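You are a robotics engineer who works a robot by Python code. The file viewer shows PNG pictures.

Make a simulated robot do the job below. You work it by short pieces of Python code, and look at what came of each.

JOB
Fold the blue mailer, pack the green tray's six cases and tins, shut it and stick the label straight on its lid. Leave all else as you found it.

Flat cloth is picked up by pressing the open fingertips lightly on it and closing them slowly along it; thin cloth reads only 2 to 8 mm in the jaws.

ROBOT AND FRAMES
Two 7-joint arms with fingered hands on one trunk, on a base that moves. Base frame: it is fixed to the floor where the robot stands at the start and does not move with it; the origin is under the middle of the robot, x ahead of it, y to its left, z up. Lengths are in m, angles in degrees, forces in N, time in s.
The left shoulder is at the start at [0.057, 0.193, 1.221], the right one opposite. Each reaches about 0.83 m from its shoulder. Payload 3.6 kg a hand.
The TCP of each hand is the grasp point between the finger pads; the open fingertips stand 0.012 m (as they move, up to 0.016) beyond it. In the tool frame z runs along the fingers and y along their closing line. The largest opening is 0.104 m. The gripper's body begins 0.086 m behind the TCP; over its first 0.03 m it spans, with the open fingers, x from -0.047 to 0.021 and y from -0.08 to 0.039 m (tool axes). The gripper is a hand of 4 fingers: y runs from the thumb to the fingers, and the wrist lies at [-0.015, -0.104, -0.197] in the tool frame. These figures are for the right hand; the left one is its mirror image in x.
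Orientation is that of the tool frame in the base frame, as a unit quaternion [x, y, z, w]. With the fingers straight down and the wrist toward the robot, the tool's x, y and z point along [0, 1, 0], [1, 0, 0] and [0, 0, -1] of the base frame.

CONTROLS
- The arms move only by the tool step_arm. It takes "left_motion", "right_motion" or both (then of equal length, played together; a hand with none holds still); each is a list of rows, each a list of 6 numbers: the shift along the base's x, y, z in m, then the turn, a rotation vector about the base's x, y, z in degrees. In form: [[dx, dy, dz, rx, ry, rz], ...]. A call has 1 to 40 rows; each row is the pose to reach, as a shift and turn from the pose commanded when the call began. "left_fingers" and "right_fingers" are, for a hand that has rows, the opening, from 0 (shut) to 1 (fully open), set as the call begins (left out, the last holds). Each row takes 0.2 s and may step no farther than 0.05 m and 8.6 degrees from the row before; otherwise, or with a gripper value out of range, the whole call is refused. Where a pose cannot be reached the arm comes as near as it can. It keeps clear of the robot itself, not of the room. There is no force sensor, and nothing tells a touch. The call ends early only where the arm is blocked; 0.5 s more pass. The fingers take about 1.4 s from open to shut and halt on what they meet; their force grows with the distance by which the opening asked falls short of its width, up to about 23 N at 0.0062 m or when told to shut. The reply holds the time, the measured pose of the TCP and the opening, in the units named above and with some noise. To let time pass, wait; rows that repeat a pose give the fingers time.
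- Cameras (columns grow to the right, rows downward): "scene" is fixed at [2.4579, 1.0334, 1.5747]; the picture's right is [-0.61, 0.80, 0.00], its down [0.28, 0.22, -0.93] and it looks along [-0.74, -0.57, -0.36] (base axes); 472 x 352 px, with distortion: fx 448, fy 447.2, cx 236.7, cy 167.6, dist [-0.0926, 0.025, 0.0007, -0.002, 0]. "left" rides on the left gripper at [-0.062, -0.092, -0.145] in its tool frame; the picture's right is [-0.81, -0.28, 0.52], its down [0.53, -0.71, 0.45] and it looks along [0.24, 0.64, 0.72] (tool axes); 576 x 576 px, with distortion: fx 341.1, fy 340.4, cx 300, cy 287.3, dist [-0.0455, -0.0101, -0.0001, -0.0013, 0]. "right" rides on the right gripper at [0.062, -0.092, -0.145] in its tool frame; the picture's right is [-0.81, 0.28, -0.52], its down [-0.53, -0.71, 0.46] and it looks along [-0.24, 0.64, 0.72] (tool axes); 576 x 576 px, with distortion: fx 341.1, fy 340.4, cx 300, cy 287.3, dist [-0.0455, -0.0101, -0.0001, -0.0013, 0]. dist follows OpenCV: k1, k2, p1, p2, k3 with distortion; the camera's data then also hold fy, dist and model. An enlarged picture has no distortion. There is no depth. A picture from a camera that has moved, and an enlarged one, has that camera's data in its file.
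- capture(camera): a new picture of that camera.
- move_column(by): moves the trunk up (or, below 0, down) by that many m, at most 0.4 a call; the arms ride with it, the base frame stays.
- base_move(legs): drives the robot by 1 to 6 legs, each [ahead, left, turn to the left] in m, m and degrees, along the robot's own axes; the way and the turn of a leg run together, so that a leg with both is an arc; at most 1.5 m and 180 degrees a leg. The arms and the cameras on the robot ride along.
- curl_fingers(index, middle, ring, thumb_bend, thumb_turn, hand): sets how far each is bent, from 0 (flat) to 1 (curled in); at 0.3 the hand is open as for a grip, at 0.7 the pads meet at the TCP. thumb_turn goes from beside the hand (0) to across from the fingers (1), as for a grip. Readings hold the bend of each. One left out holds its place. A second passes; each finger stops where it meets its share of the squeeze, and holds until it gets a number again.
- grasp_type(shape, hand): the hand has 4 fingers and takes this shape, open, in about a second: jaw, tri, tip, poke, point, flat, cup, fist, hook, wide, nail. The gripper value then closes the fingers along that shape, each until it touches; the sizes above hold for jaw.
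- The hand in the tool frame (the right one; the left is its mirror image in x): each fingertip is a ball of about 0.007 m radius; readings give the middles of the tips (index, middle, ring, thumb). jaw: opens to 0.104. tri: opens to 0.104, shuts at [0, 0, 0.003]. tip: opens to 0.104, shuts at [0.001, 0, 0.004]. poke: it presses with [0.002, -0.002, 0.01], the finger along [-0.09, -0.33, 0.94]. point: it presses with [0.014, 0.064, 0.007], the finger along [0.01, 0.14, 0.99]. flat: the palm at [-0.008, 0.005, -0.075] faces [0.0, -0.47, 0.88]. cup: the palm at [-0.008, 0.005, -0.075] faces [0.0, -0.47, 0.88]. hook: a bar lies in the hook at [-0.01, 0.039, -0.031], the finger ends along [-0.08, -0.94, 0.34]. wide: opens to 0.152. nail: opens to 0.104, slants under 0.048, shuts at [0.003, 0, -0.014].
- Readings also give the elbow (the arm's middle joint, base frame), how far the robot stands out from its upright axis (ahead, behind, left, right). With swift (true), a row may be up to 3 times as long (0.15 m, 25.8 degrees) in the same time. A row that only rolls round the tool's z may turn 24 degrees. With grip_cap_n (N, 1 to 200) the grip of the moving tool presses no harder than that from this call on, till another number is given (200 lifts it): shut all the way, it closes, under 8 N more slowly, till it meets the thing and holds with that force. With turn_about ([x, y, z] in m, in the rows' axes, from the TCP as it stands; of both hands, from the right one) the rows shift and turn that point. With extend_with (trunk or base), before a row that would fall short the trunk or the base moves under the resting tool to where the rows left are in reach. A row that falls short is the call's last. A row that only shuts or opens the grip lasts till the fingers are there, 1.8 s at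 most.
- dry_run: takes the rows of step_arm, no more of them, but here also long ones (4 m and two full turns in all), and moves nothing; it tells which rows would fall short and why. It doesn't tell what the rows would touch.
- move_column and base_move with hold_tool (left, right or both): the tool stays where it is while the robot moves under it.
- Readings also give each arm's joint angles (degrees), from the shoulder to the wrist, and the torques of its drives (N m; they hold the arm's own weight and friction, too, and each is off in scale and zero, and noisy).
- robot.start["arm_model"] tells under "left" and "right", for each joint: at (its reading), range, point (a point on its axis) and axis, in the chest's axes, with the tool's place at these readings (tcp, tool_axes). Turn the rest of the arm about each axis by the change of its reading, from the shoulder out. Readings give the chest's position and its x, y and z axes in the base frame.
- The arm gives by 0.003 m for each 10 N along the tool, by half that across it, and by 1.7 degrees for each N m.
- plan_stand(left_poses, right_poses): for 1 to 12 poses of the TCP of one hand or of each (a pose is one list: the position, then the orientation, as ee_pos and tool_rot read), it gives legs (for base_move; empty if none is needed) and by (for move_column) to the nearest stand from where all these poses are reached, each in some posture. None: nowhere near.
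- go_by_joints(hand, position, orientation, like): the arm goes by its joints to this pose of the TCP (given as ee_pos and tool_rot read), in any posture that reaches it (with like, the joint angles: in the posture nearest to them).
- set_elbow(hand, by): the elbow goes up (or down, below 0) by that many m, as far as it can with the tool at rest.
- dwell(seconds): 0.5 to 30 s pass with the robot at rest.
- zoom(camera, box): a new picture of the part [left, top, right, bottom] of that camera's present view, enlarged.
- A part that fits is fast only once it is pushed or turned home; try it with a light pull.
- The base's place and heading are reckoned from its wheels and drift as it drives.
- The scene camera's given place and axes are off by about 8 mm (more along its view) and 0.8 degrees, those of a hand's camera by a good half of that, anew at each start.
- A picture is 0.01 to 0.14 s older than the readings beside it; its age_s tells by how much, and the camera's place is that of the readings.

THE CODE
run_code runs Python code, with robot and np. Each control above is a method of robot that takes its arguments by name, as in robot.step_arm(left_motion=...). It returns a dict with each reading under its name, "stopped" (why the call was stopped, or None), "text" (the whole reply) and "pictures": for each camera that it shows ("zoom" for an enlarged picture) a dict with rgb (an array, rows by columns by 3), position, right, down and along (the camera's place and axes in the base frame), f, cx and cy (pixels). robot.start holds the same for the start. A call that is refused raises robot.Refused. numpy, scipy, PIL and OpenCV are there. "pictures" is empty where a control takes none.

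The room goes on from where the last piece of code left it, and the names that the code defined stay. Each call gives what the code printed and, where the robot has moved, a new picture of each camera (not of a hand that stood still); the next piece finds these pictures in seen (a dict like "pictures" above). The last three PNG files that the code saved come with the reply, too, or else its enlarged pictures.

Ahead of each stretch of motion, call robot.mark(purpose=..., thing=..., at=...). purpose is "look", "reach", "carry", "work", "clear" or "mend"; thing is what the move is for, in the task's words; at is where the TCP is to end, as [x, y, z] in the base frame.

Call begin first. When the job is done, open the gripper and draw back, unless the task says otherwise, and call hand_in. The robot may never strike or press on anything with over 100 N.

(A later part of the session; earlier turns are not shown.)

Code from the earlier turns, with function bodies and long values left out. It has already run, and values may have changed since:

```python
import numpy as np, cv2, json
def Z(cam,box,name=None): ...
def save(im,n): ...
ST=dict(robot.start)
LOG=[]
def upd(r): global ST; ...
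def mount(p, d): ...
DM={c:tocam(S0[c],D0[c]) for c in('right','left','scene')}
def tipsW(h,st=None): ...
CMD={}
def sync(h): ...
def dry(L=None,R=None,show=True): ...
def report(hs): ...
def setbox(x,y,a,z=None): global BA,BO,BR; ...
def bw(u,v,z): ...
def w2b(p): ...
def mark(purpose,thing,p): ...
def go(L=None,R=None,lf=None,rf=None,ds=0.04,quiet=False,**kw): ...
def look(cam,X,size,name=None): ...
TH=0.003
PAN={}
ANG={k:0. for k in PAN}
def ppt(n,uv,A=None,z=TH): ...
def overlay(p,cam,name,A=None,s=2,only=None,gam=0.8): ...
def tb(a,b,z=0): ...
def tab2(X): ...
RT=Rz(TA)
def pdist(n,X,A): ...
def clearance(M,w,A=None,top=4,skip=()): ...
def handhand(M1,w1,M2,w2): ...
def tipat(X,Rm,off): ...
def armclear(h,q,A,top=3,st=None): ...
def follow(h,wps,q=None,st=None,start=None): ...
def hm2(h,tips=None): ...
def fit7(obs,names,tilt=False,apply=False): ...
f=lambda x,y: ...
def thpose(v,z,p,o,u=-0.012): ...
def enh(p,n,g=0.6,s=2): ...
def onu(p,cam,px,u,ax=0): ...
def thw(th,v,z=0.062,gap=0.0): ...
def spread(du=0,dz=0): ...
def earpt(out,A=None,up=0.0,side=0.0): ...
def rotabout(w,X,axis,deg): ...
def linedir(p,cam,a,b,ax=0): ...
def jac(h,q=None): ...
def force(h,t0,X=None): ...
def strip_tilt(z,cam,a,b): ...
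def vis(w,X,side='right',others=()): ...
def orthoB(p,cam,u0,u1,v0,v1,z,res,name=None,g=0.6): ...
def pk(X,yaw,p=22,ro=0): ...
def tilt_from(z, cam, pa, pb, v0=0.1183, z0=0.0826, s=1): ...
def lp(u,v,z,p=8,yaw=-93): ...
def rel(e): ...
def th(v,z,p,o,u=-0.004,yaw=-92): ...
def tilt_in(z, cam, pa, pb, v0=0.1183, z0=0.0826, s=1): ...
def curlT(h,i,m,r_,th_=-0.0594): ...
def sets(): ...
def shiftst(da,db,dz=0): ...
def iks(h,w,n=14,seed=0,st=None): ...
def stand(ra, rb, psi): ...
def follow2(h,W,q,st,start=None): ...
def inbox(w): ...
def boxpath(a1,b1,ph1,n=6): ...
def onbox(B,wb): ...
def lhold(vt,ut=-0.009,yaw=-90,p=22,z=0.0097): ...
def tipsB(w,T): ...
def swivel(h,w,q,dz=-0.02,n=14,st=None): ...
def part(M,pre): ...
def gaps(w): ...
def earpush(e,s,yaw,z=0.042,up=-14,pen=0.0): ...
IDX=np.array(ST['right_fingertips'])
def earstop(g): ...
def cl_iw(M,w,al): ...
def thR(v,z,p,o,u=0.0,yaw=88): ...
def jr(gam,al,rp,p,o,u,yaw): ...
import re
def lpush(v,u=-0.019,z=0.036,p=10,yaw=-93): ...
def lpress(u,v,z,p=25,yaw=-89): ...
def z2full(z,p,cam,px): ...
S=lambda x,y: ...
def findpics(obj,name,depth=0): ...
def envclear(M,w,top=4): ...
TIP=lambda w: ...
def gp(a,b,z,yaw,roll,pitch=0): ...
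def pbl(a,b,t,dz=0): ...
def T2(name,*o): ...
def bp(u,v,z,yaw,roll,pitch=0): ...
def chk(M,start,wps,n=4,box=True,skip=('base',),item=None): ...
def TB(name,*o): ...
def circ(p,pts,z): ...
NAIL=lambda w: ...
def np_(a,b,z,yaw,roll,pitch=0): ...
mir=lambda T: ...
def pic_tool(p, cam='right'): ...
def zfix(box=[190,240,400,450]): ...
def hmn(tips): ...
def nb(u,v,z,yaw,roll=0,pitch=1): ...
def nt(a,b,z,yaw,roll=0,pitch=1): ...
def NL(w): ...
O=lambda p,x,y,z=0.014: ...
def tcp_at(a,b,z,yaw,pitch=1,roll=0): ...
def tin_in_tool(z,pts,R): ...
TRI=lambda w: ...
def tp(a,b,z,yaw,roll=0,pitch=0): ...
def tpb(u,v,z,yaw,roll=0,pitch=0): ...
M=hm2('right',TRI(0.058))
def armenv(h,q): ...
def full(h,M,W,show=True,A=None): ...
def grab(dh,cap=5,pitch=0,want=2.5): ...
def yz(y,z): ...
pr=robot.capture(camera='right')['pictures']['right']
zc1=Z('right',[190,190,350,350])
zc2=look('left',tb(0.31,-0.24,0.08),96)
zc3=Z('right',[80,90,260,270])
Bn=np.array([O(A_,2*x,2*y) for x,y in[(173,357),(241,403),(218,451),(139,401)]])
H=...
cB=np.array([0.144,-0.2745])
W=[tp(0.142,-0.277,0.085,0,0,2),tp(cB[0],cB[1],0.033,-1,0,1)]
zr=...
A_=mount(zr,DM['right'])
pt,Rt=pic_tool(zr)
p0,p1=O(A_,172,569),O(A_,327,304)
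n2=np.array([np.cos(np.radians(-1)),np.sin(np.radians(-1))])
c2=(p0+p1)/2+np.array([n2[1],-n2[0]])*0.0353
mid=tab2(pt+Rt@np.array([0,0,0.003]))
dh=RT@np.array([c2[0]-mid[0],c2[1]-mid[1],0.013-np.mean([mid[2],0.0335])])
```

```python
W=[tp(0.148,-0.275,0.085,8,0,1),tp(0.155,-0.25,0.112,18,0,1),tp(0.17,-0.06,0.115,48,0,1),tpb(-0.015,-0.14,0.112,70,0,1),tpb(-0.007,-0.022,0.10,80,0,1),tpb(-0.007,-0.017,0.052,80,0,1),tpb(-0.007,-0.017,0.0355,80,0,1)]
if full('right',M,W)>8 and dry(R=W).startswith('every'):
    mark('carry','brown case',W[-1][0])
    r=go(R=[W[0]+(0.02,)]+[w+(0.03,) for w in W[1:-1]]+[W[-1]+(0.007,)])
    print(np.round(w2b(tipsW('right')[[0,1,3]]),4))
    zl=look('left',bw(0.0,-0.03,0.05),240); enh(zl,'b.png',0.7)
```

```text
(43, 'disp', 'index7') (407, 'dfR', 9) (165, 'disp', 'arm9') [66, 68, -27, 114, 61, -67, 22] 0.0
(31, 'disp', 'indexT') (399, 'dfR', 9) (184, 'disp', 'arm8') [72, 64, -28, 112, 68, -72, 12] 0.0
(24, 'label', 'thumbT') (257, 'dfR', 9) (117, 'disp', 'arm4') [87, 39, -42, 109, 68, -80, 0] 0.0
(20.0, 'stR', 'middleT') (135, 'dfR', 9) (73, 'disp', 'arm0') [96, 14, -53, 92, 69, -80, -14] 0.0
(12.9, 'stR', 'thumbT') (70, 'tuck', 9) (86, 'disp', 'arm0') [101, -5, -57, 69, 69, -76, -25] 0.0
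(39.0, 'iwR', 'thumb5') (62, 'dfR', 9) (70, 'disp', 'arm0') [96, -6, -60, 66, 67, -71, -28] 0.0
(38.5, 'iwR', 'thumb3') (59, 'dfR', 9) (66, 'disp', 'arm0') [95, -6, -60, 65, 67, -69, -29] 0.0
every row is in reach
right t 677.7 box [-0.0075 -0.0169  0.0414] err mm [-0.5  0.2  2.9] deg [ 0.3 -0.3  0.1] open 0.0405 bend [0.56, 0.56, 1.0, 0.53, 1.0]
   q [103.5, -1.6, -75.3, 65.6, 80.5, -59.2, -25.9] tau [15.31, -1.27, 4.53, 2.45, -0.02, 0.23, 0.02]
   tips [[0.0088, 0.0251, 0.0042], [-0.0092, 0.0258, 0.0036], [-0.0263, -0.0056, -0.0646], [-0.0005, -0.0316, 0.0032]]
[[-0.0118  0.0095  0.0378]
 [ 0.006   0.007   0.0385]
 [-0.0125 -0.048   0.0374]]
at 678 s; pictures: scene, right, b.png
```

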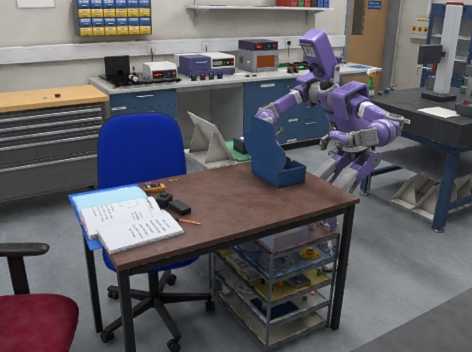

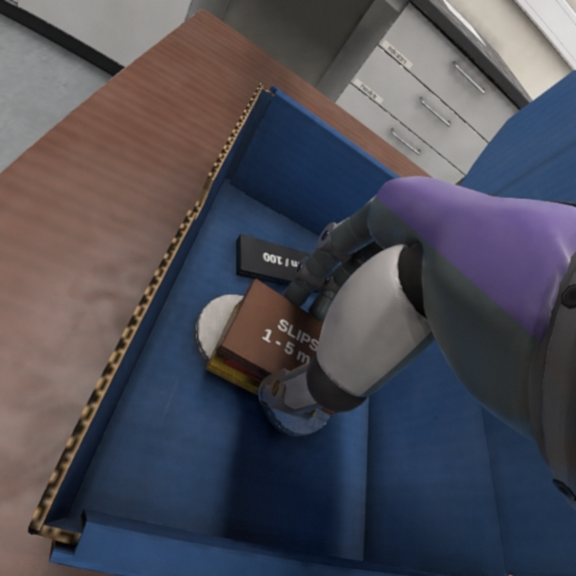

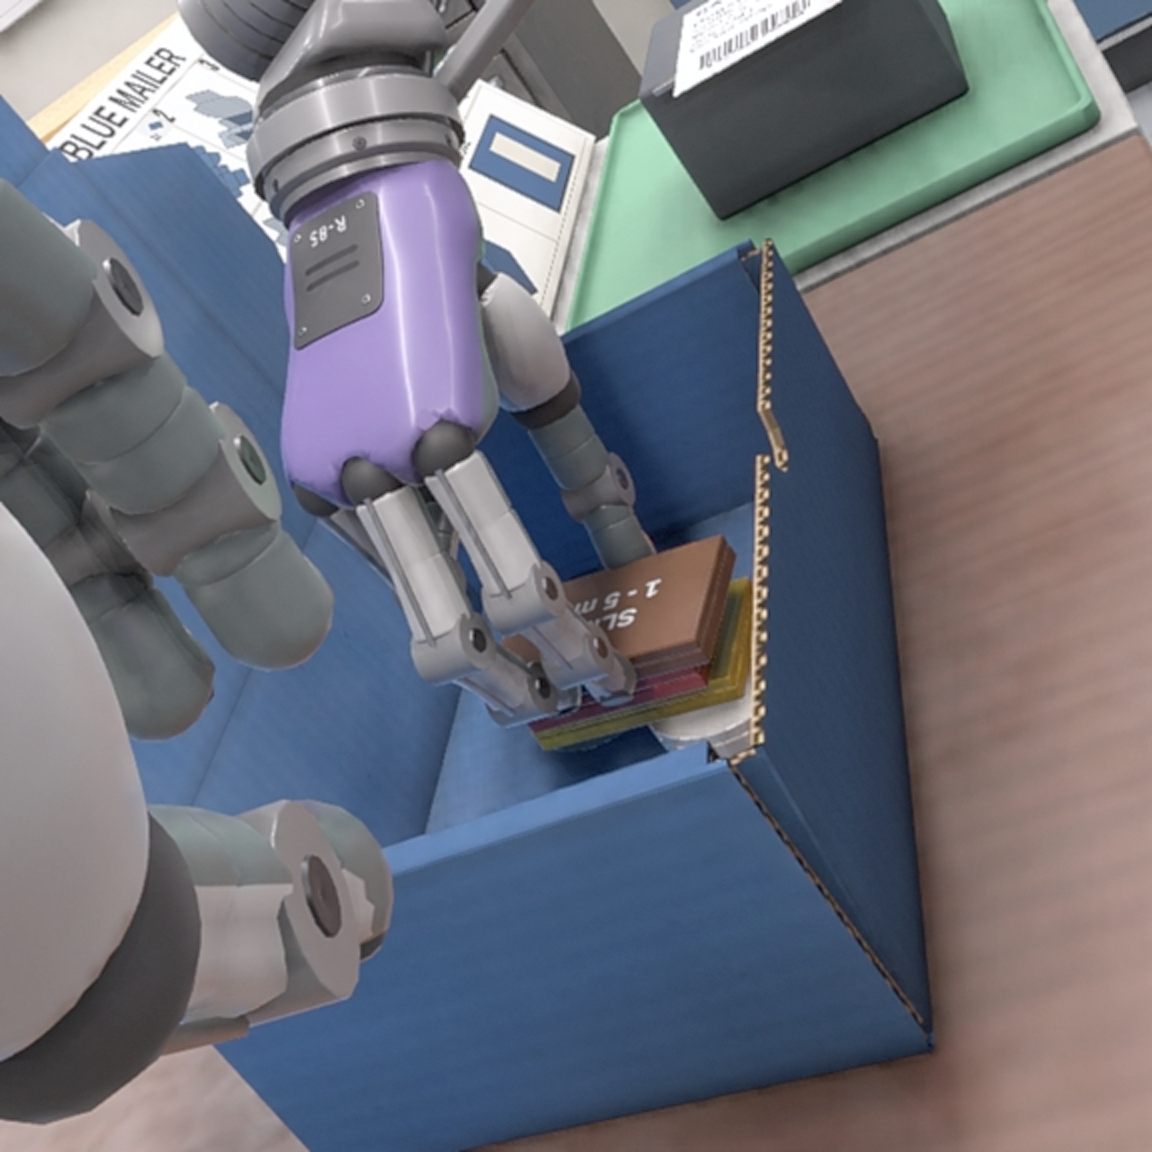

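```python
seen_=set()
for t in LOG:
    t=(t if isinstance(t,str) else str(t)).replace('\\n','\n')
    for h in('left','right'):
        m=re.search(h+r'_shape: (\w+)',t)
        if m and m.group(1) in('point','poke','hook','flat','wide','fist') and (h,m.group(1)) not in seen_:
            seen_.add((h,m.group(1))); print(h,m.group(1),re.search(h+r'_fingertips: (.*)',t).group(1),re.search(h+r'_bend: (.*)',t).group(1))
print(IDX); print(ANG)
PT={'right':np.array([[0.014,0.063,0.0],[-0.009,-0.004,-0.056],[-0.025,-0.006,-0.063],[-0.002,-0.012,-0.03]])}; PT['left']=PT['right']*[-1,1,1]
MP={h:hm2(h,PT[h]) for h in PT}
def fo_(h,psi,tilt,rho):
    # finger points inward; psi>0: turned forward (+u); tilt: down; rho: 0 wrist toward the robot, 90 wrist below
    s=1 if h=='right' else -1; ps,t,ro=np.radians([psi,tilt,rho])
    z=np.array([np.sin(ps)*np.cos(t),s*np.cos(ps)*np.cos(t),-np.sin(t)]); y0=np.array([np.cos(ps),-s*np.sin(ps),0]); up=np.cross(y0,z)*s
    y=y0*np.cos(ro)+up*np.sin(ro); return BR@np.array([np.cross(y,z),y,z]).T
def fp(h,X,o): return tipat(bw(*X),fo_(h,*o),PT[h][0])
def A_with(**k): A=dict(ANG); A.update(k); return A
def onp(n,uv,A,off=0.007,inner=False): return ppt(n,uv,A,z=TH+off if inner else -off)[0]
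for h in('left','right'):
    s=1 if h=='left' else -1; df='dfL' if h=='left' else 'dfR'
    keys=[(onp(df,(0.157+0.06,s*0.1625),A_with(**{df:0})),A_with(**{df:0})),(onp(df,(0.157+0.075,s*0.15),A_with(**{df:95})),A_with(**{df:95})),(onp(df,(0.157+0.075,s*0.15),A_with(lid=52,**{df:95})),A_with(lid=52,**{df:95}))]
    for o in[(0,15,0),(0,25,20),(0,35,30),(0,40,45),(-10,45,45),(0,55,30),(0,60,45)]:
        W=[fp(h,X,o) for X,A in keys]; fo=follow(h,[(W[0][0]+[0,0,0.05],W[0][1])]+W)[1:]
        print(h,o,[(np.round(q).astype(int).tolist(),round(e_)) for q,e_,a_ in fo[::2]],min(armenv(h,q) for q,_,_ in fo),[clearance(MP[h],w,A,1,skip=(df,))[0] for w,(X,A) in zip(W,keys)][::2])
```

```text
left flat [[-0.0107, 0.0924, -0.0191], [0.0103, 0.1027, -0.0144], [0.0334, 0.0951, -0.0207], [-0.0493, 0.0518, -0.0451]] [0.02, 0.03, 0.03, 0.32, 0.14]
right point [[0.0138, 0.0675, -0.003], [-0.0096, -0.0071, -0.0524], [-0.0251, -0.0103, -0.0591], [0.0257, 0.0383, -0.0253]] [0.25, 0.97, 0.97, 0.0, 0.31]
right wide [[0.0075, 0.082, -0.0141], [-0.0105, 0.08, -0.0106], [-0.0279, 0.0739, -0.011], [0.0014, -0.0819, -0.0131]] [0.14, 0.18, 0.2, 0.0, 0.83]
right poke [[0.0031, 0.0037, 0.0039], [-0.0088, -0.0031, -0.0413], [-0.0268, -0.0067, -0.0529], [0.012, 0.0008, -0.0384]] [0.69, 0.9, 0.93, 1.0, 0.93]
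right flat [[0.0108, 0.0916, -0.0202], [-0.0096, 0.101, -0.0139], [-0.0317, 0.0939, -0.0196], [0.0461, 0.0542, -0.0453]] [0.05, 0.04, 0.04, 0.33, 0.14]
[[ 0.0106  0.096  -0.0232]
 [-0.0093 -0.0137 -0.0388]
 [-0.0238 -0.0172 -0.0434]
 [ 0.0405  0.0566 -0.0464]]
{'base': 0.0, 'front': np.float64(83.92688308405533), 'back': 86, 'lid': -3, 'tuck': 0.0, 'efL': 90, 'ebL': 90, 'owL': 90, 'stL': 86, 'iwL': 94, 'dfL': -5, 'efR': 90, 'ebR': 90, 'owR': 90, 'stR': 86, 'iwR': 94, 'dfR': 0.0}
left (0, 15, 0) [([-37, 113, 21, 67, 43, 64, 130], 0), ([-11, 92, 3, 95, 27, 46, 123], 0)] (63, 'table', 'arm9') [(48.4, 'lid', 'indexT'), (8.1, 'stL', 'indexT')]
left (0, 25, 20) [([-51, 118, 28, 53, 47, 75, 110], 0), ([-38, 101, 21, 85, 38, 59, 95], 0)] (47, 'table', 'arm9') [(48.4, 'lid', 'indexT'), (8.1, 'stL', 'indexT')]
left (0, 35, 30) [([-53, 120, 31, 45, 42, 78, 103], 0), ([-36, 101, 23, 82, 30, 58, 89], 0)] (64, 'table', 'arm9') [(48.4, 'lid', 'indexT'), (8.1, 'stL', 'indexT')]
left (0, 40, 45) [([-64, 135, 0, 21, 79, 99, 94], 7), ([-40, 132, -13, 71, 69, 90, 61], 0)] (61, 'table', 'arm9') [(48.4, 'lid', 'indexT'), (8.1, 'stL', 'indexT')]
left (-10, 45, 45) [([-64, 136, 0, 14, 72, 102, 94], 28), ([-44, 134, -11, 59, 63, 95, 66], 0)] (82, 'table', 'arm9') [(48.4, 'lid', 'indexT'), (8.1, 'stL', 'indexT')]
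left (0, 55, 30) [([-30, 115, 24, 62, 15, 58, 107], 0), ([17, 99, -16, 95, 2, 38, 105], 0)] (139, 'table', 'arm9') [(48.4, 'lid', 'indexT'), (8.1, 'stL', 'indexT')]
left (0, 60, 45) [([-43, 122, 30, 42, 19, 74, 94], 0), ([-14, 100, 15, 85, 0, 50, 94], 0)] (142, 'table', 'arm9') [(48.4, 'lid', 'indexT'), (8.1, 'stL', 'indexT')]
right (0, 15, 0) [([74, 31, -49, 96, 78, -26, 52], 0), ([55, 29, -46, 114, 46, -28, 71], 0)] (8, 'disp', 'arm9') [(48.4, 'lid', 'indexT'), (8.1, 'stR', 'indexT')]
right (0, 25, 20) [([74, 29, -46, 89, 98, -28, 8], 0), ([60, 32, -50, 108, 66, -19, 33], 0)] (-21, 'disp', 'arm9') [(48.4, 'lid', 'indexT'), (8.1, 'stR', 'indexT')]
right (0, 35, 30) [([78, 29, -47, 86, 100, -34, -5], 0), ([66, 34, -53, 107, 72, -22, 20], 0)] (-14, 'label', 'arm9') [(48.4, 'lid', 'indexT'), (8.1, 'stR', 'indexT')]
right (0, 40, 45) [([80, 25, -43, 75, 110, -45, -33], 0), ([67, 32, -50, 99, 98, -29, -20], 0)] (-22, 'label', 'arm8') [(48.4, 'lid', 'indexT'), (8.1, 'stR', 'indexT')]
right (-10, 45, 45) [([88, 21, -44, 61, 114, -60, -42], 0), ([74, 29, -49, 91, 105, -44, -29], 0)] (-4, 'label', 'arm7') [(48.4, 'lid', 'indexT'), (8.1, 'stR', 'indexT')]
right (0, 55, 30) [([91, 33, -57, 92, 77, -43, 19], 0), ([79, 35, -59, 114, 50, -43, 42], 0)] (53, 'disp', 'arm7') [(48.4, 'lid', 'indexT'), (8.1, 'stR', 'indexT')]
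right (0, 60, 45) [([93, 30, -56, 82, 92, -47, -11], 0), ([83, 36, -61, 107, 69, -40, 13], 0)] (53, 'disp', 'arm6') [(48.4, 'lid', 'indexT'), (8.1, 'stR', 'indexT')]
at 678 s; pictures: none, as the robot has not moved
```

```python
import inspect
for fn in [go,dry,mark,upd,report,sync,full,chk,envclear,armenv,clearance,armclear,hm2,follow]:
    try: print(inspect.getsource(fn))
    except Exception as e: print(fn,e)
report()
```

```text
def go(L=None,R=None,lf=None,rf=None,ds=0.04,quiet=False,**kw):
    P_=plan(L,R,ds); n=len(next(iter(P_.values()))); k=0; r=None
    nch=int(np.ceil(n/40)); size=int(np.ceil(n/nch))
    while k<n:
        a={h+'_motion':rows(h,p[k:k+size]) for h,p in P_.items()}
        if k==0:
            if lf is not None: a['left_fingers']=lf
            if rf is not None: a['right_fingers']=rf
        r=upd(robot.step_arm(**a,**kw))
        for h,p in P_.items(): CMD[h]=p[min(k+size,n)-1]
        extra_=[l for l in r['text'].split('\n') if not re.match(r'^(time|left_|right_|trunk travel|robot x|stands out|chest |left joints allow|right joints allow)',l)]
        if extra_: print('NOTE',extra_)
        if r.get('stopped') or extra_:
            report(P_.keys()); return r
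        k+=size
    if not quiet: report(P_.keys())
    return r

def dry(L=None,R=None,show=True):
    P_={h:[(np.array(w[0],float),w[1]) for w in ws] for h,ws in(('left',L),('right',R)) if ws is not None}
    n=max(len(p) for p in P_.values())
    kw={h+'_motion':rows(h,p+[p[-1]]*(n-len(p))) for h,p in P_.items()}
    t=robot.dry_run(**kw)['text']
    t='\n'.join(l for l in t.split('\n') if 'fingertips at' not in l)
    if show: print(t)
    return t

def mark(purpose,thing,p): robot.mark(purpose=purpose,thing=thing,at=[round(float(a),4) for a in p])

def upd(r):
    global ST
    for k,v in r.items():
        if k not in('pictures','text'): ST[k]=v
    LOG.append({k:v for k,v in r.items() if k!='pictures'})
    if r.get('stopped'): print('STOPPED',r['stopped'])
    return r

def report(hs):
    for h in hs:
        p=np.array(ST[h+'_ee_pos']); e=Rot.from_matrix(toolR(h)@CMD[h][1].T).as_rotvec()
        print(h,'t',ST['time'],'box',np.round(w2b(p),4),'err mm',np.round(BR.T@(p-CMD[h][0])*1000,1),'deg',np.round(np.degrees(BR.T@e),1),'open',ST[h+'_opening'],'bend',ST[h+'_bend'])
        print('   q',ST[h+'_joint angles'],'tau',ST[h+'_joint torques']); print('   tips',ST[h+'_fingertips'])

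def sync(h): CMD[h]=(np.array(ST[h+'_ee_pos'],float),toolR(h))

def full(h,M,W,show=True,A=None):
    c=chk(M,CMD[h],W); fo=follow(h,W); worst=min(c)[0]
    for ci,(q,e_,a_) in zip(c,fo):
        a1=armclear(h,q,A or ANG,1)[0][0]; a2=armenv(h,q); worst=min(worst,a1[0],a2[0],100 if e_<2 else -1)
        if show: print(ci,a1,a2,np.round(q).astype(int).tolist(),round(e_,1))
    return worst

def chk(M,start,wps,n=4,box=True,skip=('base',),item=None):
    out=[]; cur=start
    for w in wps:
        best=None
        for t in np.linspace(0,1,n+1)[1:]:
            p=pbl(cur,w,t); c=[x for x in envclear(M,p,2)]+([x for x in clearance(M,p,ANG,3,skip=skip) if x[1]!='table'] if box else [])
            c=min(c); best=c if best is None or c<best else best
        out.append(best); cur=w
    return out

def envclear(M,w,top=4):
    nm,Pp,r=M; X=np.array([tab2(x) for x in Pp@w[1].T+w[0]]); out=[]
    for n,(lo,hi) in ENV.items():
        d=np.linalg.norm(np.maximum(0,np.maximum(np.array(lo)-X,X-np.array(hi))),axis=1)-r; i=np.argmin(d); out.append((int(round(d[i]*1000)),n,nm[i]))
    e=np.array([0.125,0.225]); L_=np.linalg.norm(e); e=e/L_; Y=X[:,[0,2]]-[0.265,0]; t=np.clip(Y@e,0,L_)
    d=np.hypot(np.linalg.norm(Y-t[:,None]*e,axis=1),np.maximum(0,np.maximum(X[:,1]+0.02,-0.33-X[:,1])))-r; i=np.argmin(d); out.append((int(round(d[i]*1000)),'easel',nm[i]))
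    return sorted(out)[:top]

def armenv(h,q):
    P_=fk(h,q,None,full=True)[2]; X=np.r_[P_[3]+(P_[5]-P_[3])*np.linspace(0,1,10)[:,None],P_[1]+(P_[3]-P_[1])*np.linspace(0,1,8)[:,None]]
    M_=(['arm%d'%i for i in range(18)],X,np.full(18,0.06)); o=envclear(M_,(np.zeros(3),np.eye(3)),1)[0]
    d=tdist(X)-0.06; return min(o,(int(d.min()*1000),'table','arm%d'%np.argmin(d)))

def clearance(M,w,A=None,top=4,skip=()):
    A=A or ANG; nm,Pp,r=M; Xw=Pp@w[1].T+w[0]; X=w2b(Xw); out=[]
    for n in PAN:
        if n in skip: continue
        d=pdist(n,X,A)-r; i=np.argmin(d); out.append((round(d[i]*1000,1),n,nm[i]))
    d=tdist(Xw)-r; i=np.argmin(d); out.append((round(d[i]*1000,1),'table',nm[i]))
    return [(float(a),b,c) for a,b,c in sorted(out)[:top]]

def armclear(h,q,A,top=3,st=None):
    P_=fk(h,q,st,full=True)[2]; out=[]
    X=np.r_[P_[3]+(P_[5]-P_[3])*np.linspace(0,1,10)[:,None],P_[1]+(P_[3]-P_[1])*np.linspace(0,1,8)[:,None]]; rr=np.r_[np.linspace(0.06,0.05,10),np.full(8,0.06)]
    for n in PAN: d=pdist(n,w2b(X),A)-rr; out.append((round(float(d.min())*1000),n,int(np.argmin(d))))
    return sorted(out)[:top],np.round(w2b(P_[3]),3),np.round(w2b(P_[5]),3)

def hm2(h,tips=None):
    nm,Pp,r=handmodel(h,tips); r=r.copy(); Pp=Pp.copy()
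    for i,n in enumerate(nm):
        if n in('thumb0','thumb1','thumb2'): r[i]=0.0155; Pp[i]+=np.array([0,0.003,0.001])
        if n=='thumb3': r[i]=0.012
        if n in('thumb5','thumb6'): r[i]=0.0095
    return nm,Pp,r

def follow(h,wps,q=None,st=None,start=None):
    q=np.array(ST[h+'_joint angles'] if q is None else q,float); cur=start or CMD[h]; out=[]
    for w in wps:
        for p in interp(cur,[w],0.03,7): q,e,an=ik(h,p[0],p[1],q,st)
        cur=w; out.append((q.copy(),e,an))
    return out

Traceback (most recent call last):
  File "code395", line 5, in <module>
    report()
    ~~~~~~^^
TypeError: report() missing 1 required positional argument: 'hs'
at 678 s; pictures: none, as the robot has not moved
```

```python
report(['left','right']); print(PAN); print(ANG); print(PT)
```

```text
left t 677.7 box [-0.0871  0.2408  0.1983] err mm [ 1.  -0.6  1. ] deg [ 0.1 -0.   0.1] open 0.0155 bend [0.64, 0.64, 0.64, 0.64, 1.0]
   q [14.3, 83.5, 24.7, 71.2, -27.0, 90.1, 91.3] tau [4.79, 16.05, 6.09, 0.18, 1.02, -0.12, -0.02]
   tips [[-0.006, 0.0146, 0.0045], [0.0113, 0.016, 0.0044], [0.0268, 0.0148, 0.0004], [-0.0002, -0.0167, 0.0028]]
right t 677.7 box [-0.0075 -0.0169  0.0414] err mm [-0.5  0.2  2.9] deg [ 0.3 -0.3  0.1] open 0.0405 bend [0.56, 0.56, 1.0, 0.53, 1.0]
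   q [103.5, -1.6, -75.3, 65.6, 80.5, -59.2, -25.9] tau [15.31, -1.27, 4.53, 2.45, -0.02, 0.23, 0.02]
   tips [[0.0088, 0.0251, 0.0042], [-0.0092, 0.0258, 0.0036], [-0.0263, -0.0056, -0.0646], [-0.0005, -0.0316, 0.0032]]
{'base': {'par': None, 'poly': array([[-0.0757, -0.1183],
       [-0.0757,  0.1183],
       [ 0.0757,  0.1183],
       [ 0.0757, -0.1183]]), 'hp': array([0.    , 0.    , 0.0015]), 'ax': array([1., 0., 0.])}, 'front': {'par': 'base', 'poly': array([[-0.0757, -0.1153],
       [-0.0757,  0.1153],
       [-0.1577,  0.1153],
       [-0.1577,  0.011 ],
       [-0.148 ,  0.    ],
       [-0.1577, -0.011 ],
       [-0.1577, -0.1153]]), 'hp': array([-0.0757,  0.    ,  0.0015]), 'ax': array([0., 1., 0.])}, 'back': {'par': 'base', 'poly': array([[ 0.0757, -0.1153],
       [ 0.0757,  0.1153],
       [ 0.157 ,  0.1153],
       [ 0.157 , -0.1153]]), 'hp': array([0.0757, 0.    , 0.0015]), 'ax': array([ 0., -1.,  0.])}, 'lid': {'par': 'back', 'poly': array([[ 0.157 , -0.1075],
       [ 0.157 ,  0.1075],
       [ 0.3065,  0.1075],
       [ 0.3065, -0.1075]]), 'hp': array([0.157 , 0.    , 0.0015]), 'ax': array([ 0., -1.,  0.])}, 'tuck': {'par': 'lid', 'poly': array([[ 0.3065, -0.1027],
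       [ 0.3065,  0.1027],
       [ 0.365 ,  0.1027],
       [ 0.378 ,  0.097 ],
       [ 0.383 ,  0.084 ],
       [ 0.383 , -0.084 ],
       [ 0.378 , -0.097 ],
       [ 0.365 , -0.1027]]), 'hp': array([0.3065, 0.    , 0.0015]), 'ax': array([ 0., -1.,  0.])}, 'efL': {'par': 'front', 'poly': array([[-0.079 ,  0.1153],
       [-0.079 ,  0.184 ],
       [-0.083 ,  0.1878],
       [-0.14  ,  0.1878],
       [-0.152 ,  0.163 ],
       [-0.1552,  0.1153]]), 'hp': array([0.    , 0.1153, 0.0015]), 'ax': array([1., 0., 0.])}, 'ebL': {'par': 'back', 'poly': array([[0.079 , 0.1153],
       [0.079 , 0.184 ],
       [0.083 , 0.1878],
       [0.14  , 0.1878],
       [0.152 , 0.163 ],
       [0.1552, 0.1153]]), 'hp': array([0.    , 0.1153, 0.0015]), 'ax': array([1., 0., 0.])}, 'owL': {'par': 'base', 'poly': array([[-0.078 ,  0.1183],
       [ 0.078 ,  0.1183],
       [ 0.078 ,  0.2005],
       [-0.078 ,  0.2005]]), 'hp': array([0.    , 0.1183, 0.0015]), 'ax': array([1., 0., 0.])}, 'stL': {'par': 'owL', 'poly': array([[-0.0735,  0.2005],
       [ 0.0735,  0.2005],
       [ 0.0735,  0.2068],
       [-0.0735,  0.2068]]), 'hp': array([0.    , 0.2005, 0.0015]), 'ax': array([1., 0., 0.])}, 'iwL': {'par': 'stL', 'poly': array([[-0.0735,  0.2068],
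       [ 0.0735,  0.2068],
       [ 0.0712,  0.2857],
       [-0.0712,  0.2857]]), 'hp': array([0.    , 0.2068, 0.0015]), 'ax': array([1., 0., 0.])}, 'dfL': {'par': 'lid', 'poly': array([[0.159 , 0.1075],
       [0.163 , 0.122 ],
       [0.176 , 0.143 ],
       [0.197 , 0.163 ],
       [0.222 , 0.1794],
       [0.275 , 0.1794],
       [0.301 , 0.1075]]), 'hp': array([0.    , 0.1075, 0.0015]), 'ax': array([1., 0., 0.])}, 'efR': {'par': 'front', 'poly': array([[-0.079 , -0.1153],
       [-0.079 , -0.184 ],
       [-0.083 , -0.1878],
       [-0.14  , -0.1878],
       [-0.152 , -0.163 ],
       [-0.1552, -0.1153]]), 'hp': array([ 0.    , -0.1153,  0.0015]), 'ax': array([-1.,  0.,  0.])}, 'ebR': {'par': 'back', 'poly': array([[ 0.079 , -0.1153],
       [ 0.079 , -0.184 ],
       [ 0.083 , -0.1878],
       [ 0.14  , -0.1878],
       [ 0.152 , -0.163 ],
       [ 0.1552, -0.1153]]), 'hp': array([ 0.    , -0.1153,  0.0015]), 'ax': array([-1.,  0.,  0.])}, 'owR': {'par': 'base', 'poly': array([[-0.078 , -0.1183],
       [ 0.078 , -0.1183],
       [ 0.078 , -0.2005],
       [-0.078 , -0.2005]]), 'hp': array([ 0.    , -0.1183,  0.0015]), 'ax': array([-1.,  0.,  0.])}, 'stR': {'par': 'owR', 'poly': array([[-0.0735, -0.2005],
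       [ 0.0735, -0.2005],
       [ 0.0735, -0.2068],
       [-0.0735, -0.2068]]), 'hp': array([ 0.    , -0.2005,  0.0015]), 'ax': array([-1.,  0.,  0.])}, 'iwR': {'par': 'stR', 'poly': array([[-0.0735, -0.2068],
       [ 0.0735, -0.2068],
       [ 0.0712, -0.2857],
       [-0.0712, -0.2857]]), 'hp': array([ 0.    , -0.2068,  0.0015]), 'ax': array([-1.,  0.,  0.])}, 'dfR': {'par': 'lid', 'poly': array([[ 0.159 , -0.1075],
       [ 0.163 , -0.122 ],
       [ 0.176 , -0.143 ],
       [ 0.197 , -0.163 ],
       [ 0.222 , -0.1794],
       [ 0.275 , -0.1794],
       [ 0.301 , -0.1075]]), 'hp': array([ 0.    , -0.1075,  0.0015]), 'ax': array([-1.,  0.,  0.])}}
{'base': 0.0, 'front': np.float64(83.92688308405533), 'back': 86, 'lid': -3, 'tuck': 0.0, 'efL': 90, 'ebL': 90, 'owL': 90, 'stL': 86, 'iwL': 94, 'dfL': -5, 'efR': 90, 'ebR': 90, 'owR': 90, 'stR': 86, 'iwR': 94, 'dfR': 0.0}
{'right': array([[ 0.014,  0.063,  0.   ],
       [-0.009, -0.004, -0.056],
       [-0.025, -0.006, -0.063],
       [-0.002, -0.012, -0.03 ]]), 'left': array([[-0.014,  0.063,  0.   ],
       [ 0.009, -0.004, -0.056],
       [ 0.025, -0.006, -0.063],
       [ 0.002, -0.012, -0.03 ]])}
at 678 s; pictures: none, as the robot has not moved
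```

```python
p0,R0r=CMD['right']
print(w2b(p0))
W=[(p0+[0,0,0.003],R0r),(p0+[0,0,0.006],R0r),(p0+[0,0,0.008],R0r),(p0+[0,0,0.03],R0r,0.012),(p0+[0,0,0.10],R0r,0.035)]
M=hm2('right',TRI(0.055))
print(chk(M,CMD['right'],W)); t=dry(R=W)
if t.startswith('every'):
    mark('clear','brown case',W[-1][0]); r=go(R=W,rf=0.55)
```

```text
[-0.007  -0.0171  0.0385]
[(39.0, 'iwR', 'thumb3'), (39.2, 'iwR', 'thumb3'), (39.6, 'iwR', 'thumb3'), (40.8, 'iwR', 'thumb4'), (45.8, 'iwR', 'thumb5')]
every row is in reach
right t 679.6 box [-0.0076 -0.016   0.1359] err mm [-0.6  1.  -2.6] deg [ 0.2 -0.2  0.1] open 0.0578 bend [0.47, 0.48, 0.95, 0.47, 0.99]
   q [112.4, -1.7, -70.9, 68.9, 84.3, -67.2, -20.4] tau [18.78, -1.86, 6.89, 1.78, 0.27, 0.64, 0.03]
   tips [[0.0091, 0.0363, 0.0042], [-0.0087, 0.0361, 0.0039], [-0.0251, -0.0071, -0.0558], [0.0017, -0.0377, 0.0039]]
at 680 s; pictures: scene, right
```

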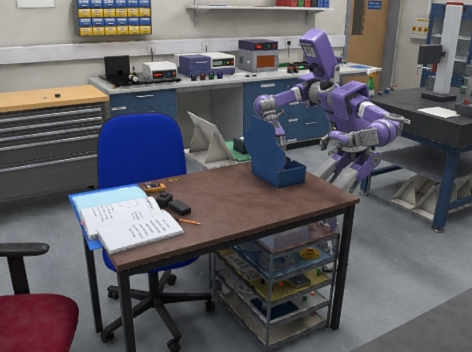

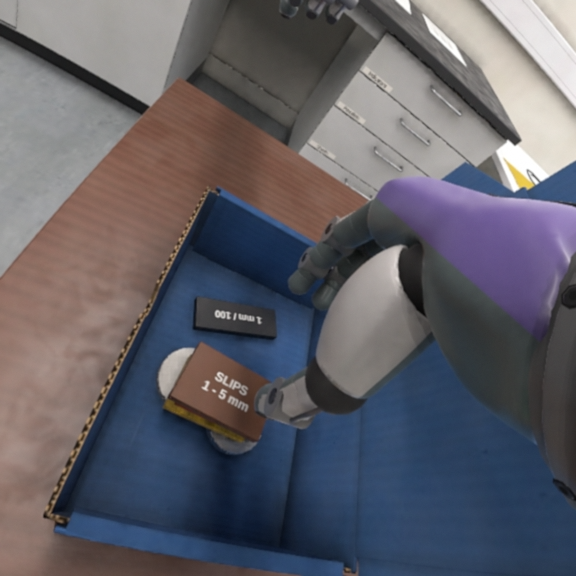

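```python
pR=seen['right']; pL=robot.capture(camera='left')['pictures']['left']
overlay(pR,'right','ovR.png'); overlay(pL,'left','ovL.png')
look('scene',bw(0,0,0.12),110,'sc.png')
```

```text
at 680 s; pictures: ovR.png, ovL.png, sc.png
```

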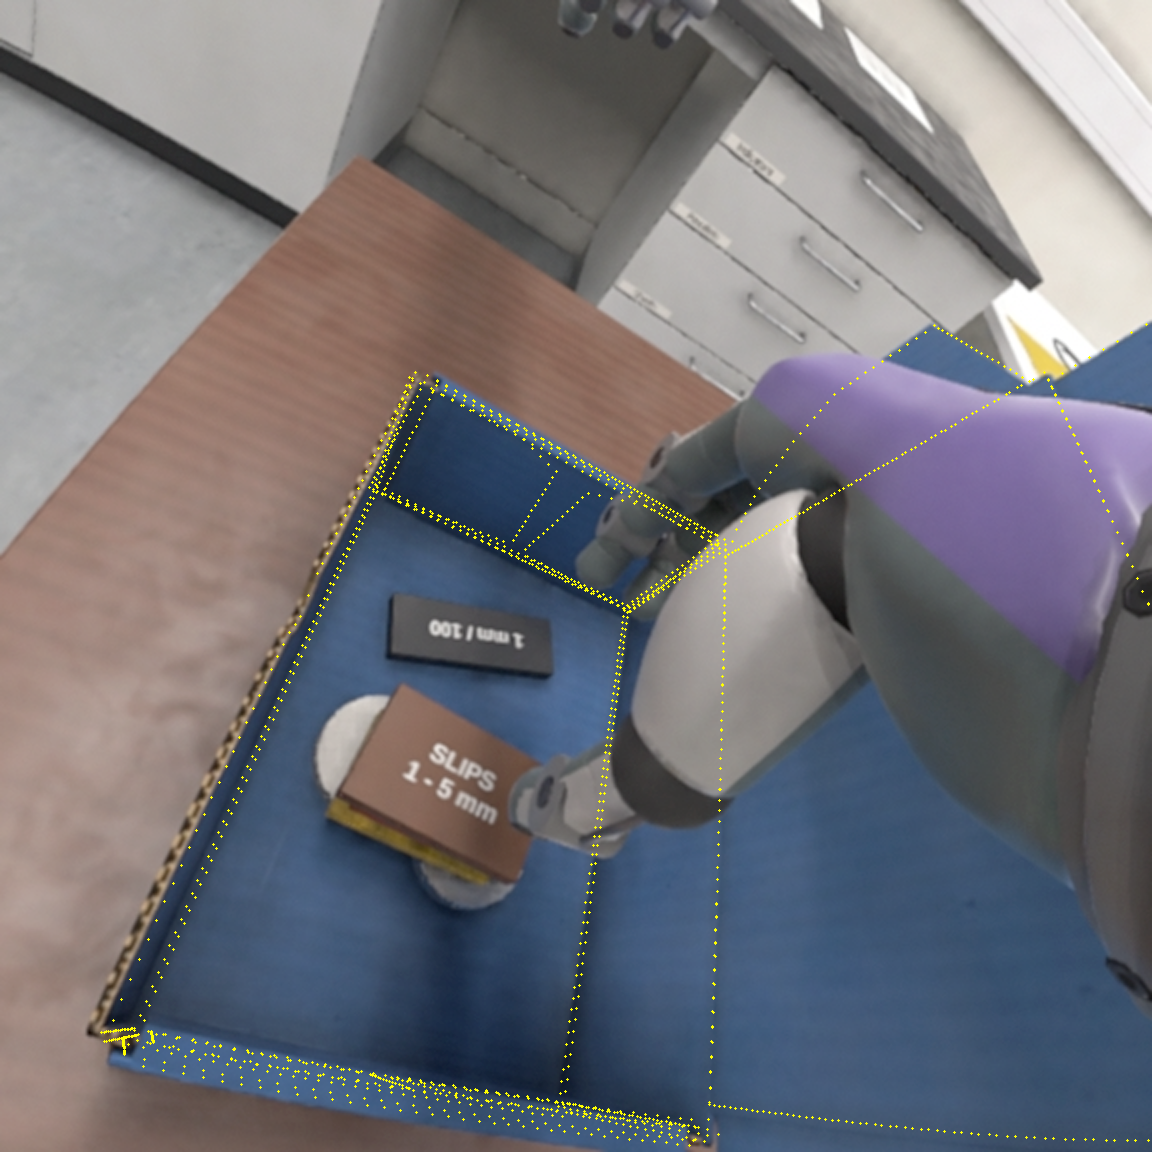

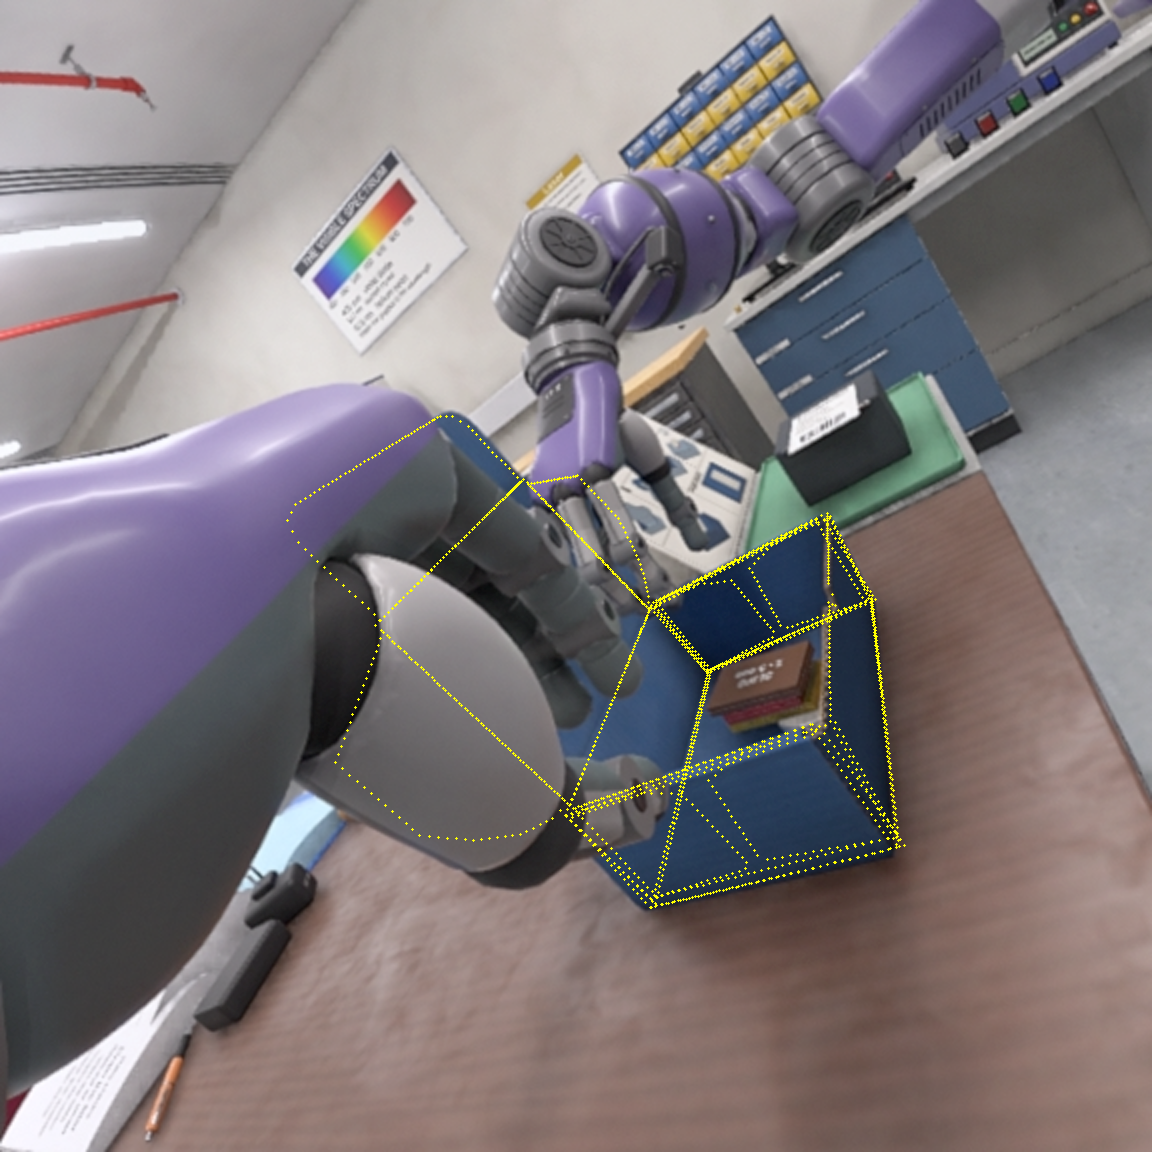

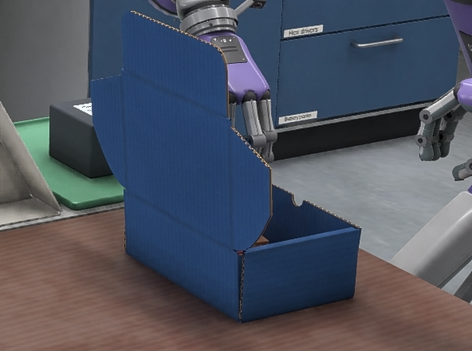

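```python
zl1=Z('left',[270,230,470,470],'zl1.png'); zl2=Z('left',[190,180,350,340],'zl2.png'); zr1=Z('right',[420,130,576,286],'zr1.png')
```

```text
at 680 s; pictures: zl1.png, zl2.png, zr1.png
```

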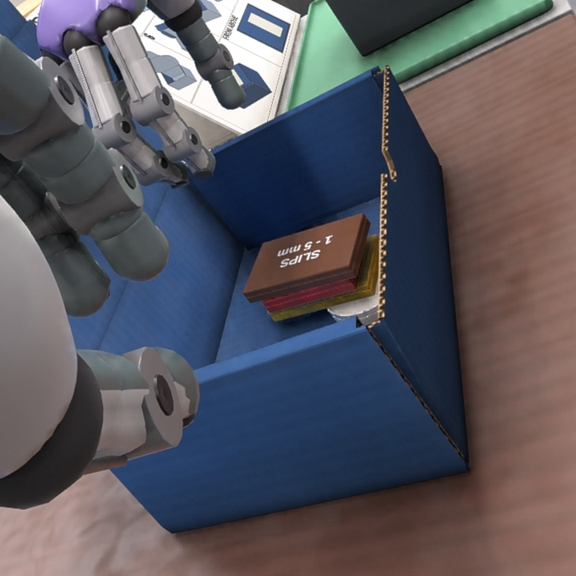

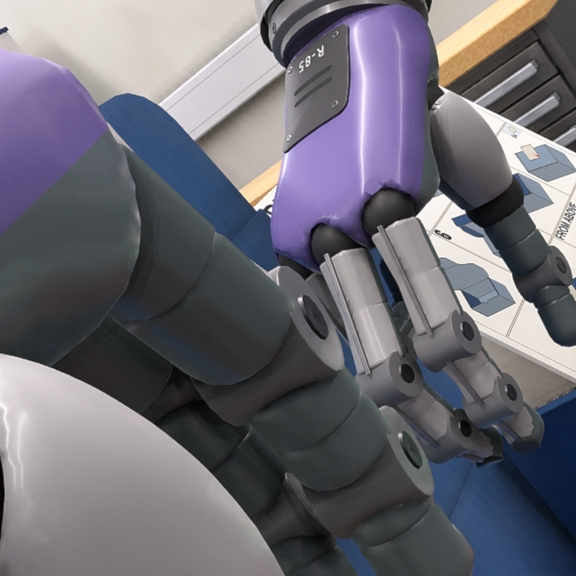

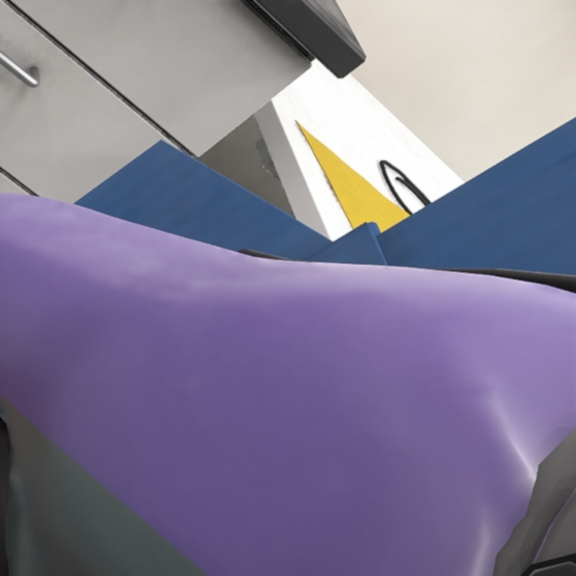

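```python
zf=lambda z,p,c,x,y: z2full(z,p,c,(x,y))
obs=[(pL,'left','front',(-0.1577,0.1153),zf(zl1,pL,'left',373,325)),
(pL,'left','front',(-0.1577,-0.1153),zf(zl1,pL,'left',387,67)),
(pL,'left','base',(-0.078,0.1198,0),zf(zl1,pL,'left',469,470)),
(pL,'left','base',(0.078,0.1198,0),zf(zl1,pL,'left',173,533)),
(pL,'left','base',(-0.0772,-0.1183,0),zf(zl1,pL,'left',442,166)),
(pR,'right','front',(-0.1577,0.1153),f(420,378)),
(pR,'right','front',(-0.1577,-0.1153),f(95,1030)),
(pR,'right','lid',(0.3065,0.1075,0.003),zf(zr1,pR,'right',370,223)),
(pR,'right','dfL',(0.275,0.1794,0.003),zf(zr1,pR,'right',162,141)),
(pL,'left','lid',(0.3065,-0.1075,0.003),zf(zl2,pL,'left',262,210)),
(pR,'right','lid',(0.157,-0.1075,0.003),f(713,1108)),
(pR,'right','base',(0.074,0.110,0.003),f(627,608)),
(pR,'right','base',(-0.074,0.110,0.003),f(383,490)),
(pL,'left','base',(0.074,-0.110,0.003),zf(zl1,pL,'left',246,249)),
]
x=fit7(obs,['front','back','lid','dfL'])
print(TH)
```

```text
{'front': 84.3, 'back': 84.1, 'lid': 0.7, 'dfL': -0.6} pose [ 1.1  0.5 -1.2] res [4, -5, 0, -2, 2, 0, 0, 1, 1, 0, 1, -3, 2, -1, 0, 1, 1, -1, 0, 0, 0, 1, 1, 6, -1, 5, 0, 1]
0.003
at 680 s; pictures: none, as the robot has not moved
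```

```python
x=fit7(obs,['front','back','lid','dfL'],apply=True)
def mir(t): t=np.array(t,float).copy(); t[:,0]*=-1; return t
TO_={'right':np.array(TIP(0.104)),'left':mir(TIP(0.104))}
MT={h:hm2(h,TO_[h]) for h in TO_}
def ip(h,X,o): return tipat(bw(*X),fo_(h,*o) if len(o)==3 and np.ndim(o)==1 else o,TO_[h][0])
def drop(M,names): 
    k=[i for i,n in enumerate(M[0]) if n not in names]; return [M[0][i] for i in k],M[1][k],M[2][k]
MN={h:drop(MT[h],('indexT','index7')) for h in MT}
LIDP=('lid','tuck','dfL','dfR')
def clr(M,w,A,names=None):
    nm,Pp,r=M; X=w2b(Pp@w[1].T+w[0]); out=[]
    for n in (names or [k for k in PAN if k[0]!='e' and k!='base']):
        d=pdist(n,X,A)-r; i=np.argmin(d); out.append((round(float(d[i])*1000,1),n,nm[i]))
    return min(out)
res=[]
for s_ in (0.105,0.115):
  Xa=onp('lid',(0.157+s_,-0.085),ANG,inner=True)
  for psi in (15,25,35):
    for tilt in (0,15,30):
        for rho in (0,25,50):
            w=ip('right',Xa,(psi,tilt,rho))
            c=min(clr(MN['right'],w,A_with(tuck=g)) for g in (0,100,125)); e=envclear(MT['right'],w,1)[0]
            res.append((c,s_,psi,tilt,rho,e,np.round(w2b(w[0]+w[1]@TO_['right'][3]),3).tolist()))
for r_ in sorted(res,key=lambda r:-r[0][0])[:16]: print(r_)
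```

```text
{'front': 84.3, 'back': 84.1, 'lid': 0.7, 'dfL': -0.6} pose [ 1.1  0.5 -1.2] res [4, -5, 0, -2, 2, 0, 0, 1, 1, 0, 1, -3, 2, -1, 0, 1, 1, -1, 0, 0, 0, 1, 1, 6, -1, 5, 0, 1]
table [0.1893 0.2503 0.    ] 0.1
((6.6, 'lid', 'index6'), 0.105, 25, 0, 50, (2, 'rimL', 'wrist'), [0.016, -0.054, 0.096])
((6.4, 'tuck', 'middle6'), 0.105, 35, 0, 0, (140, 'rimL', 'wrist'), [-0.013, -0.018, 0.187])
((6.3, 'lid', 'index6'), 0.105, 25, 15, 50, (19, 'label', 'wrist'), [0.006, -0.075, 0.099])
((6.0, 'tuck', 'index5'), 0.105, 35, 15, 25, (111, 'label', 'wrist'), [-0.011, -0.035, 0.139])
((6.0, 'tuck', 'index6'), 0.115, 25, 0, 50, (10, 'rimL', 'wrist'), [0.017, -0.054, 0.106])
((5.8, 'tuck', 'index6'), 0.115, 35, 0, 25, (88, 'rimL', 'wrist'), [-0.003, -0.024, 0.146])
((5.7, 'stR', 'ringw'), 0.105, 35, 0, 25, (81, 'rimL', 'wrist'), [-0.003, -0.024, 0.137])
((5.0, 'lid', 'index6'), 0.105, 25, 0, 25, (55, 'rimL', 'wrist'), [-0.013, -0.041, 0.137])
((5.0, 'lid', 'index6'), 0.115, 25, 0, 25, (64, 'rimL', 'wrist'), [-0.012, -0.041, 0.146])
((4.8, 'lid', 'index6'), 0.105, 25, 15, 25, (74, 'label', 'wrist'), [-0.018, -0.052, 0.139])
((4.4, 'tuck', 'index5'), 0.105, 35, 15, 50, (51, 'label', 'wrist'), [0.009, -0.062, 0.099])
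((4.1, 'tuck', 'index6'), 0.115, 35, 0, 50, (33, 'rimL', 'wrist'), [0.023, -0.042, 0.106])
((4.0, 'owR', 'ringw'), 0.105, 35, 0, 50, (28, 'rimL', 'wrist'), [0.023, -0.042, 0.096])
((3.9, 'dfR', 'index6'), 0.105, 25, 0, 0, (102, 'label', 'wrist'), [-0.023, -0.036, 0.187])
((3.1, 'tuck', 'index6'), 0.115, 25, 15, 25, (80, 'label', 'wrist'), [-0.017, -0.052, 0.148])
((3.0, 'lid', 'index6'), 0.105, 15, 15, 50, (-7, 'label', 'wrist'), [0.006, -0.089, 0.099])
at 680 s; pictures: none, as the robot has not moved
```

```python
Xa=onp('lid',(0.157+0.107,-0.083),ANG,inner=True); oA=(35,15,25); wA=ip('right',Xa,oA); print('anvil',np.round(Xa,4))
def tuckpt(g,vp,A=None,l=None):
    l=(0.063-0.008*g/120) if l is None else l
    A=dict(A or ANG); A['tuck']=g
    return onp('tuck',(0.3065+l,vp),A)
for o in [(0,55,30),(0,70,30),(0,90,30),(0,70,15),(-10,65,30)]:
    vp=-0.04; out=[]
    W=[ip('left',tuckpt(g,vp),o) for g in (0,30,60,90,122)]
    for g,w in zip((0,30,60,90,122),W): out.append((clr(MN['left'],w,A_with(tuck=g)),handhand(MT['left'],w,MT['right'],wA)))
    fo=follow('left',[(W[0][0]+[0,0,0.04],W[0][1])]+W)
    print(o); print('  ',out); print('  ',[(np.round(q).astype(int).tolist(),round(e,1)) for q,e,a in (fo[0],fo[1],fo[-1])])
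fo=follow('right',[wA]); print([(np.round(q).astype(int).tolist(),round(e,1)) for q,e,a in fo], armclear('right',fo[-1][0],ANG), armenv('right',fo[-1][0]))
```

```text
anvil [ 0.0853 -0.083   0.1897]
(0, 55, 30)
   [((-7.1, 'tuck', 'ring3'), (100, 'indexT', 'index7')), ((-8.5, 'tuck', 'ring4'), (94, 'indexT', 'index7')), ((-4.0, 'tuck', 'ring5'), (82, 'indexT', 'index7')), ((1.2, 'tuck', 'ring5'), (68, 'indexT', 'index7')), ((12.1, 'tuck', 'ring4'), (50, 'indexT', 'indexT'))]
   [([1, 128, 27, 91, -5, 35, 149], np.float64(0.0)), ([-4, 125, 29, 93, -5, 31, 145], np.float64(0.0)), ([1, 114, 19, 112, -12, 19, 141], np.float64(0.0))]
(0, 70, 30)
   [((1.1, 'tuck', 'ring4'), (100, 'indexT', 'index7')), ((2.6, 'tuck', 'ring4'), (94, 'indexT', 'index7')), ((6.8, 'tuck', 'ring5'), (82, 'indexT', 'index7')), ((15.5, 'tuck', 'ring5'), (68, 'indexT', 'index7')), ((16.4, 'tuck', 'index6'), (50, 'indexT', 'indexT'))]
   [([4, 134, 28, 90, -23, 38, 164], np.float64(0.0)), ([1, 132, 27, 93, -25, 33, 162], np.float64(0.0)), ([9, 126, 14, 114, -33, 17, 164], np.float64(0.0))]
(0, 90, 30)
   [((3.0, 'tuck', 'index6'), (100, 'indexT', 'index7')), ((10.5, 'tuck', 'index6'), (94, 'indexT', 'index7')), ((17.9, 'tuck', 'index6'), (82, 'indexT', 'index7')), ((20.3, 'tuck', 'index6'), (68, 'indexT', 'index7')), ((16.5, 'tuck', 'index6'), (50, 'indexT', 'indexT'))]
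   [([7, 145, 26, 87, -35, 45, 170], np.float64(5.0)), ([6, 145, 23, 92, -35, 38, 170], np.float64(4.6)), ([13, 145, 9, 114, -35, 18, 170], np.float64(7.6))]
(0, 70, 15)
   [((3.4, 'tuck', 'index6'), (100, 'indexT', 'index7')), ((8.2, 'tuck', 'ring4'), (94, 'indexT', 'index7')), ((12.0, 'tuck', 'ring4'), (82, 'indexT', 'index7')), ((20.0, 'tuck', 'index6'), (68, 'indexT', 'index7')), ((15.8, 'tuck', 'index6'), (50, 'indexT', 'indexT'))]
   [([13, 145, 13, 96, -11, 30, 170], np.float64(7.4)), ([11, 145, 12, 100, -12, 24, 170], np.float64(3.6)), ([14, 143, 4, 120, -13, 5, 168], np.float64(0.0))]
(-10, 65, 30)
   [((-4.9, 'tuck', 'ring4'), (100, 'indexT', 'index7')), ((-5.8, 'tuck', 'ring5'), (94, 'indexT', 'index7')), ((1.7, 'tuck', 'ring5'), (82, 'indexT', 'index7')), ((10.8, 'tuck', 'ring5'), (68, 'indexT', 'index7')), ((15.6, 'tuck', 'index6'), (50, 'indexT', 'indexT'))]
   [([-2, 134, 29, 79, -6, 49, 142], np.float64(0.0)), ([-6, 132, 29, 82, -6, 44, 139], np.float64(0.0)), ([0, 121, 20, 104, -13, 30, 137], np.float64(0.0))]
[([42, -18, -27, 105, -7, -28, 55], np.float64(0.0))] ([(72, 'front', 9), (74, 'efR', 9), (74, 'owR', 9)], array([-0.403, -0.27 ,  0.043]), array([-0.154, -0.179,  0.161])) (71, 'table', 'arm6')
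at 680 s; pictures: none, as the robot has not moved
```

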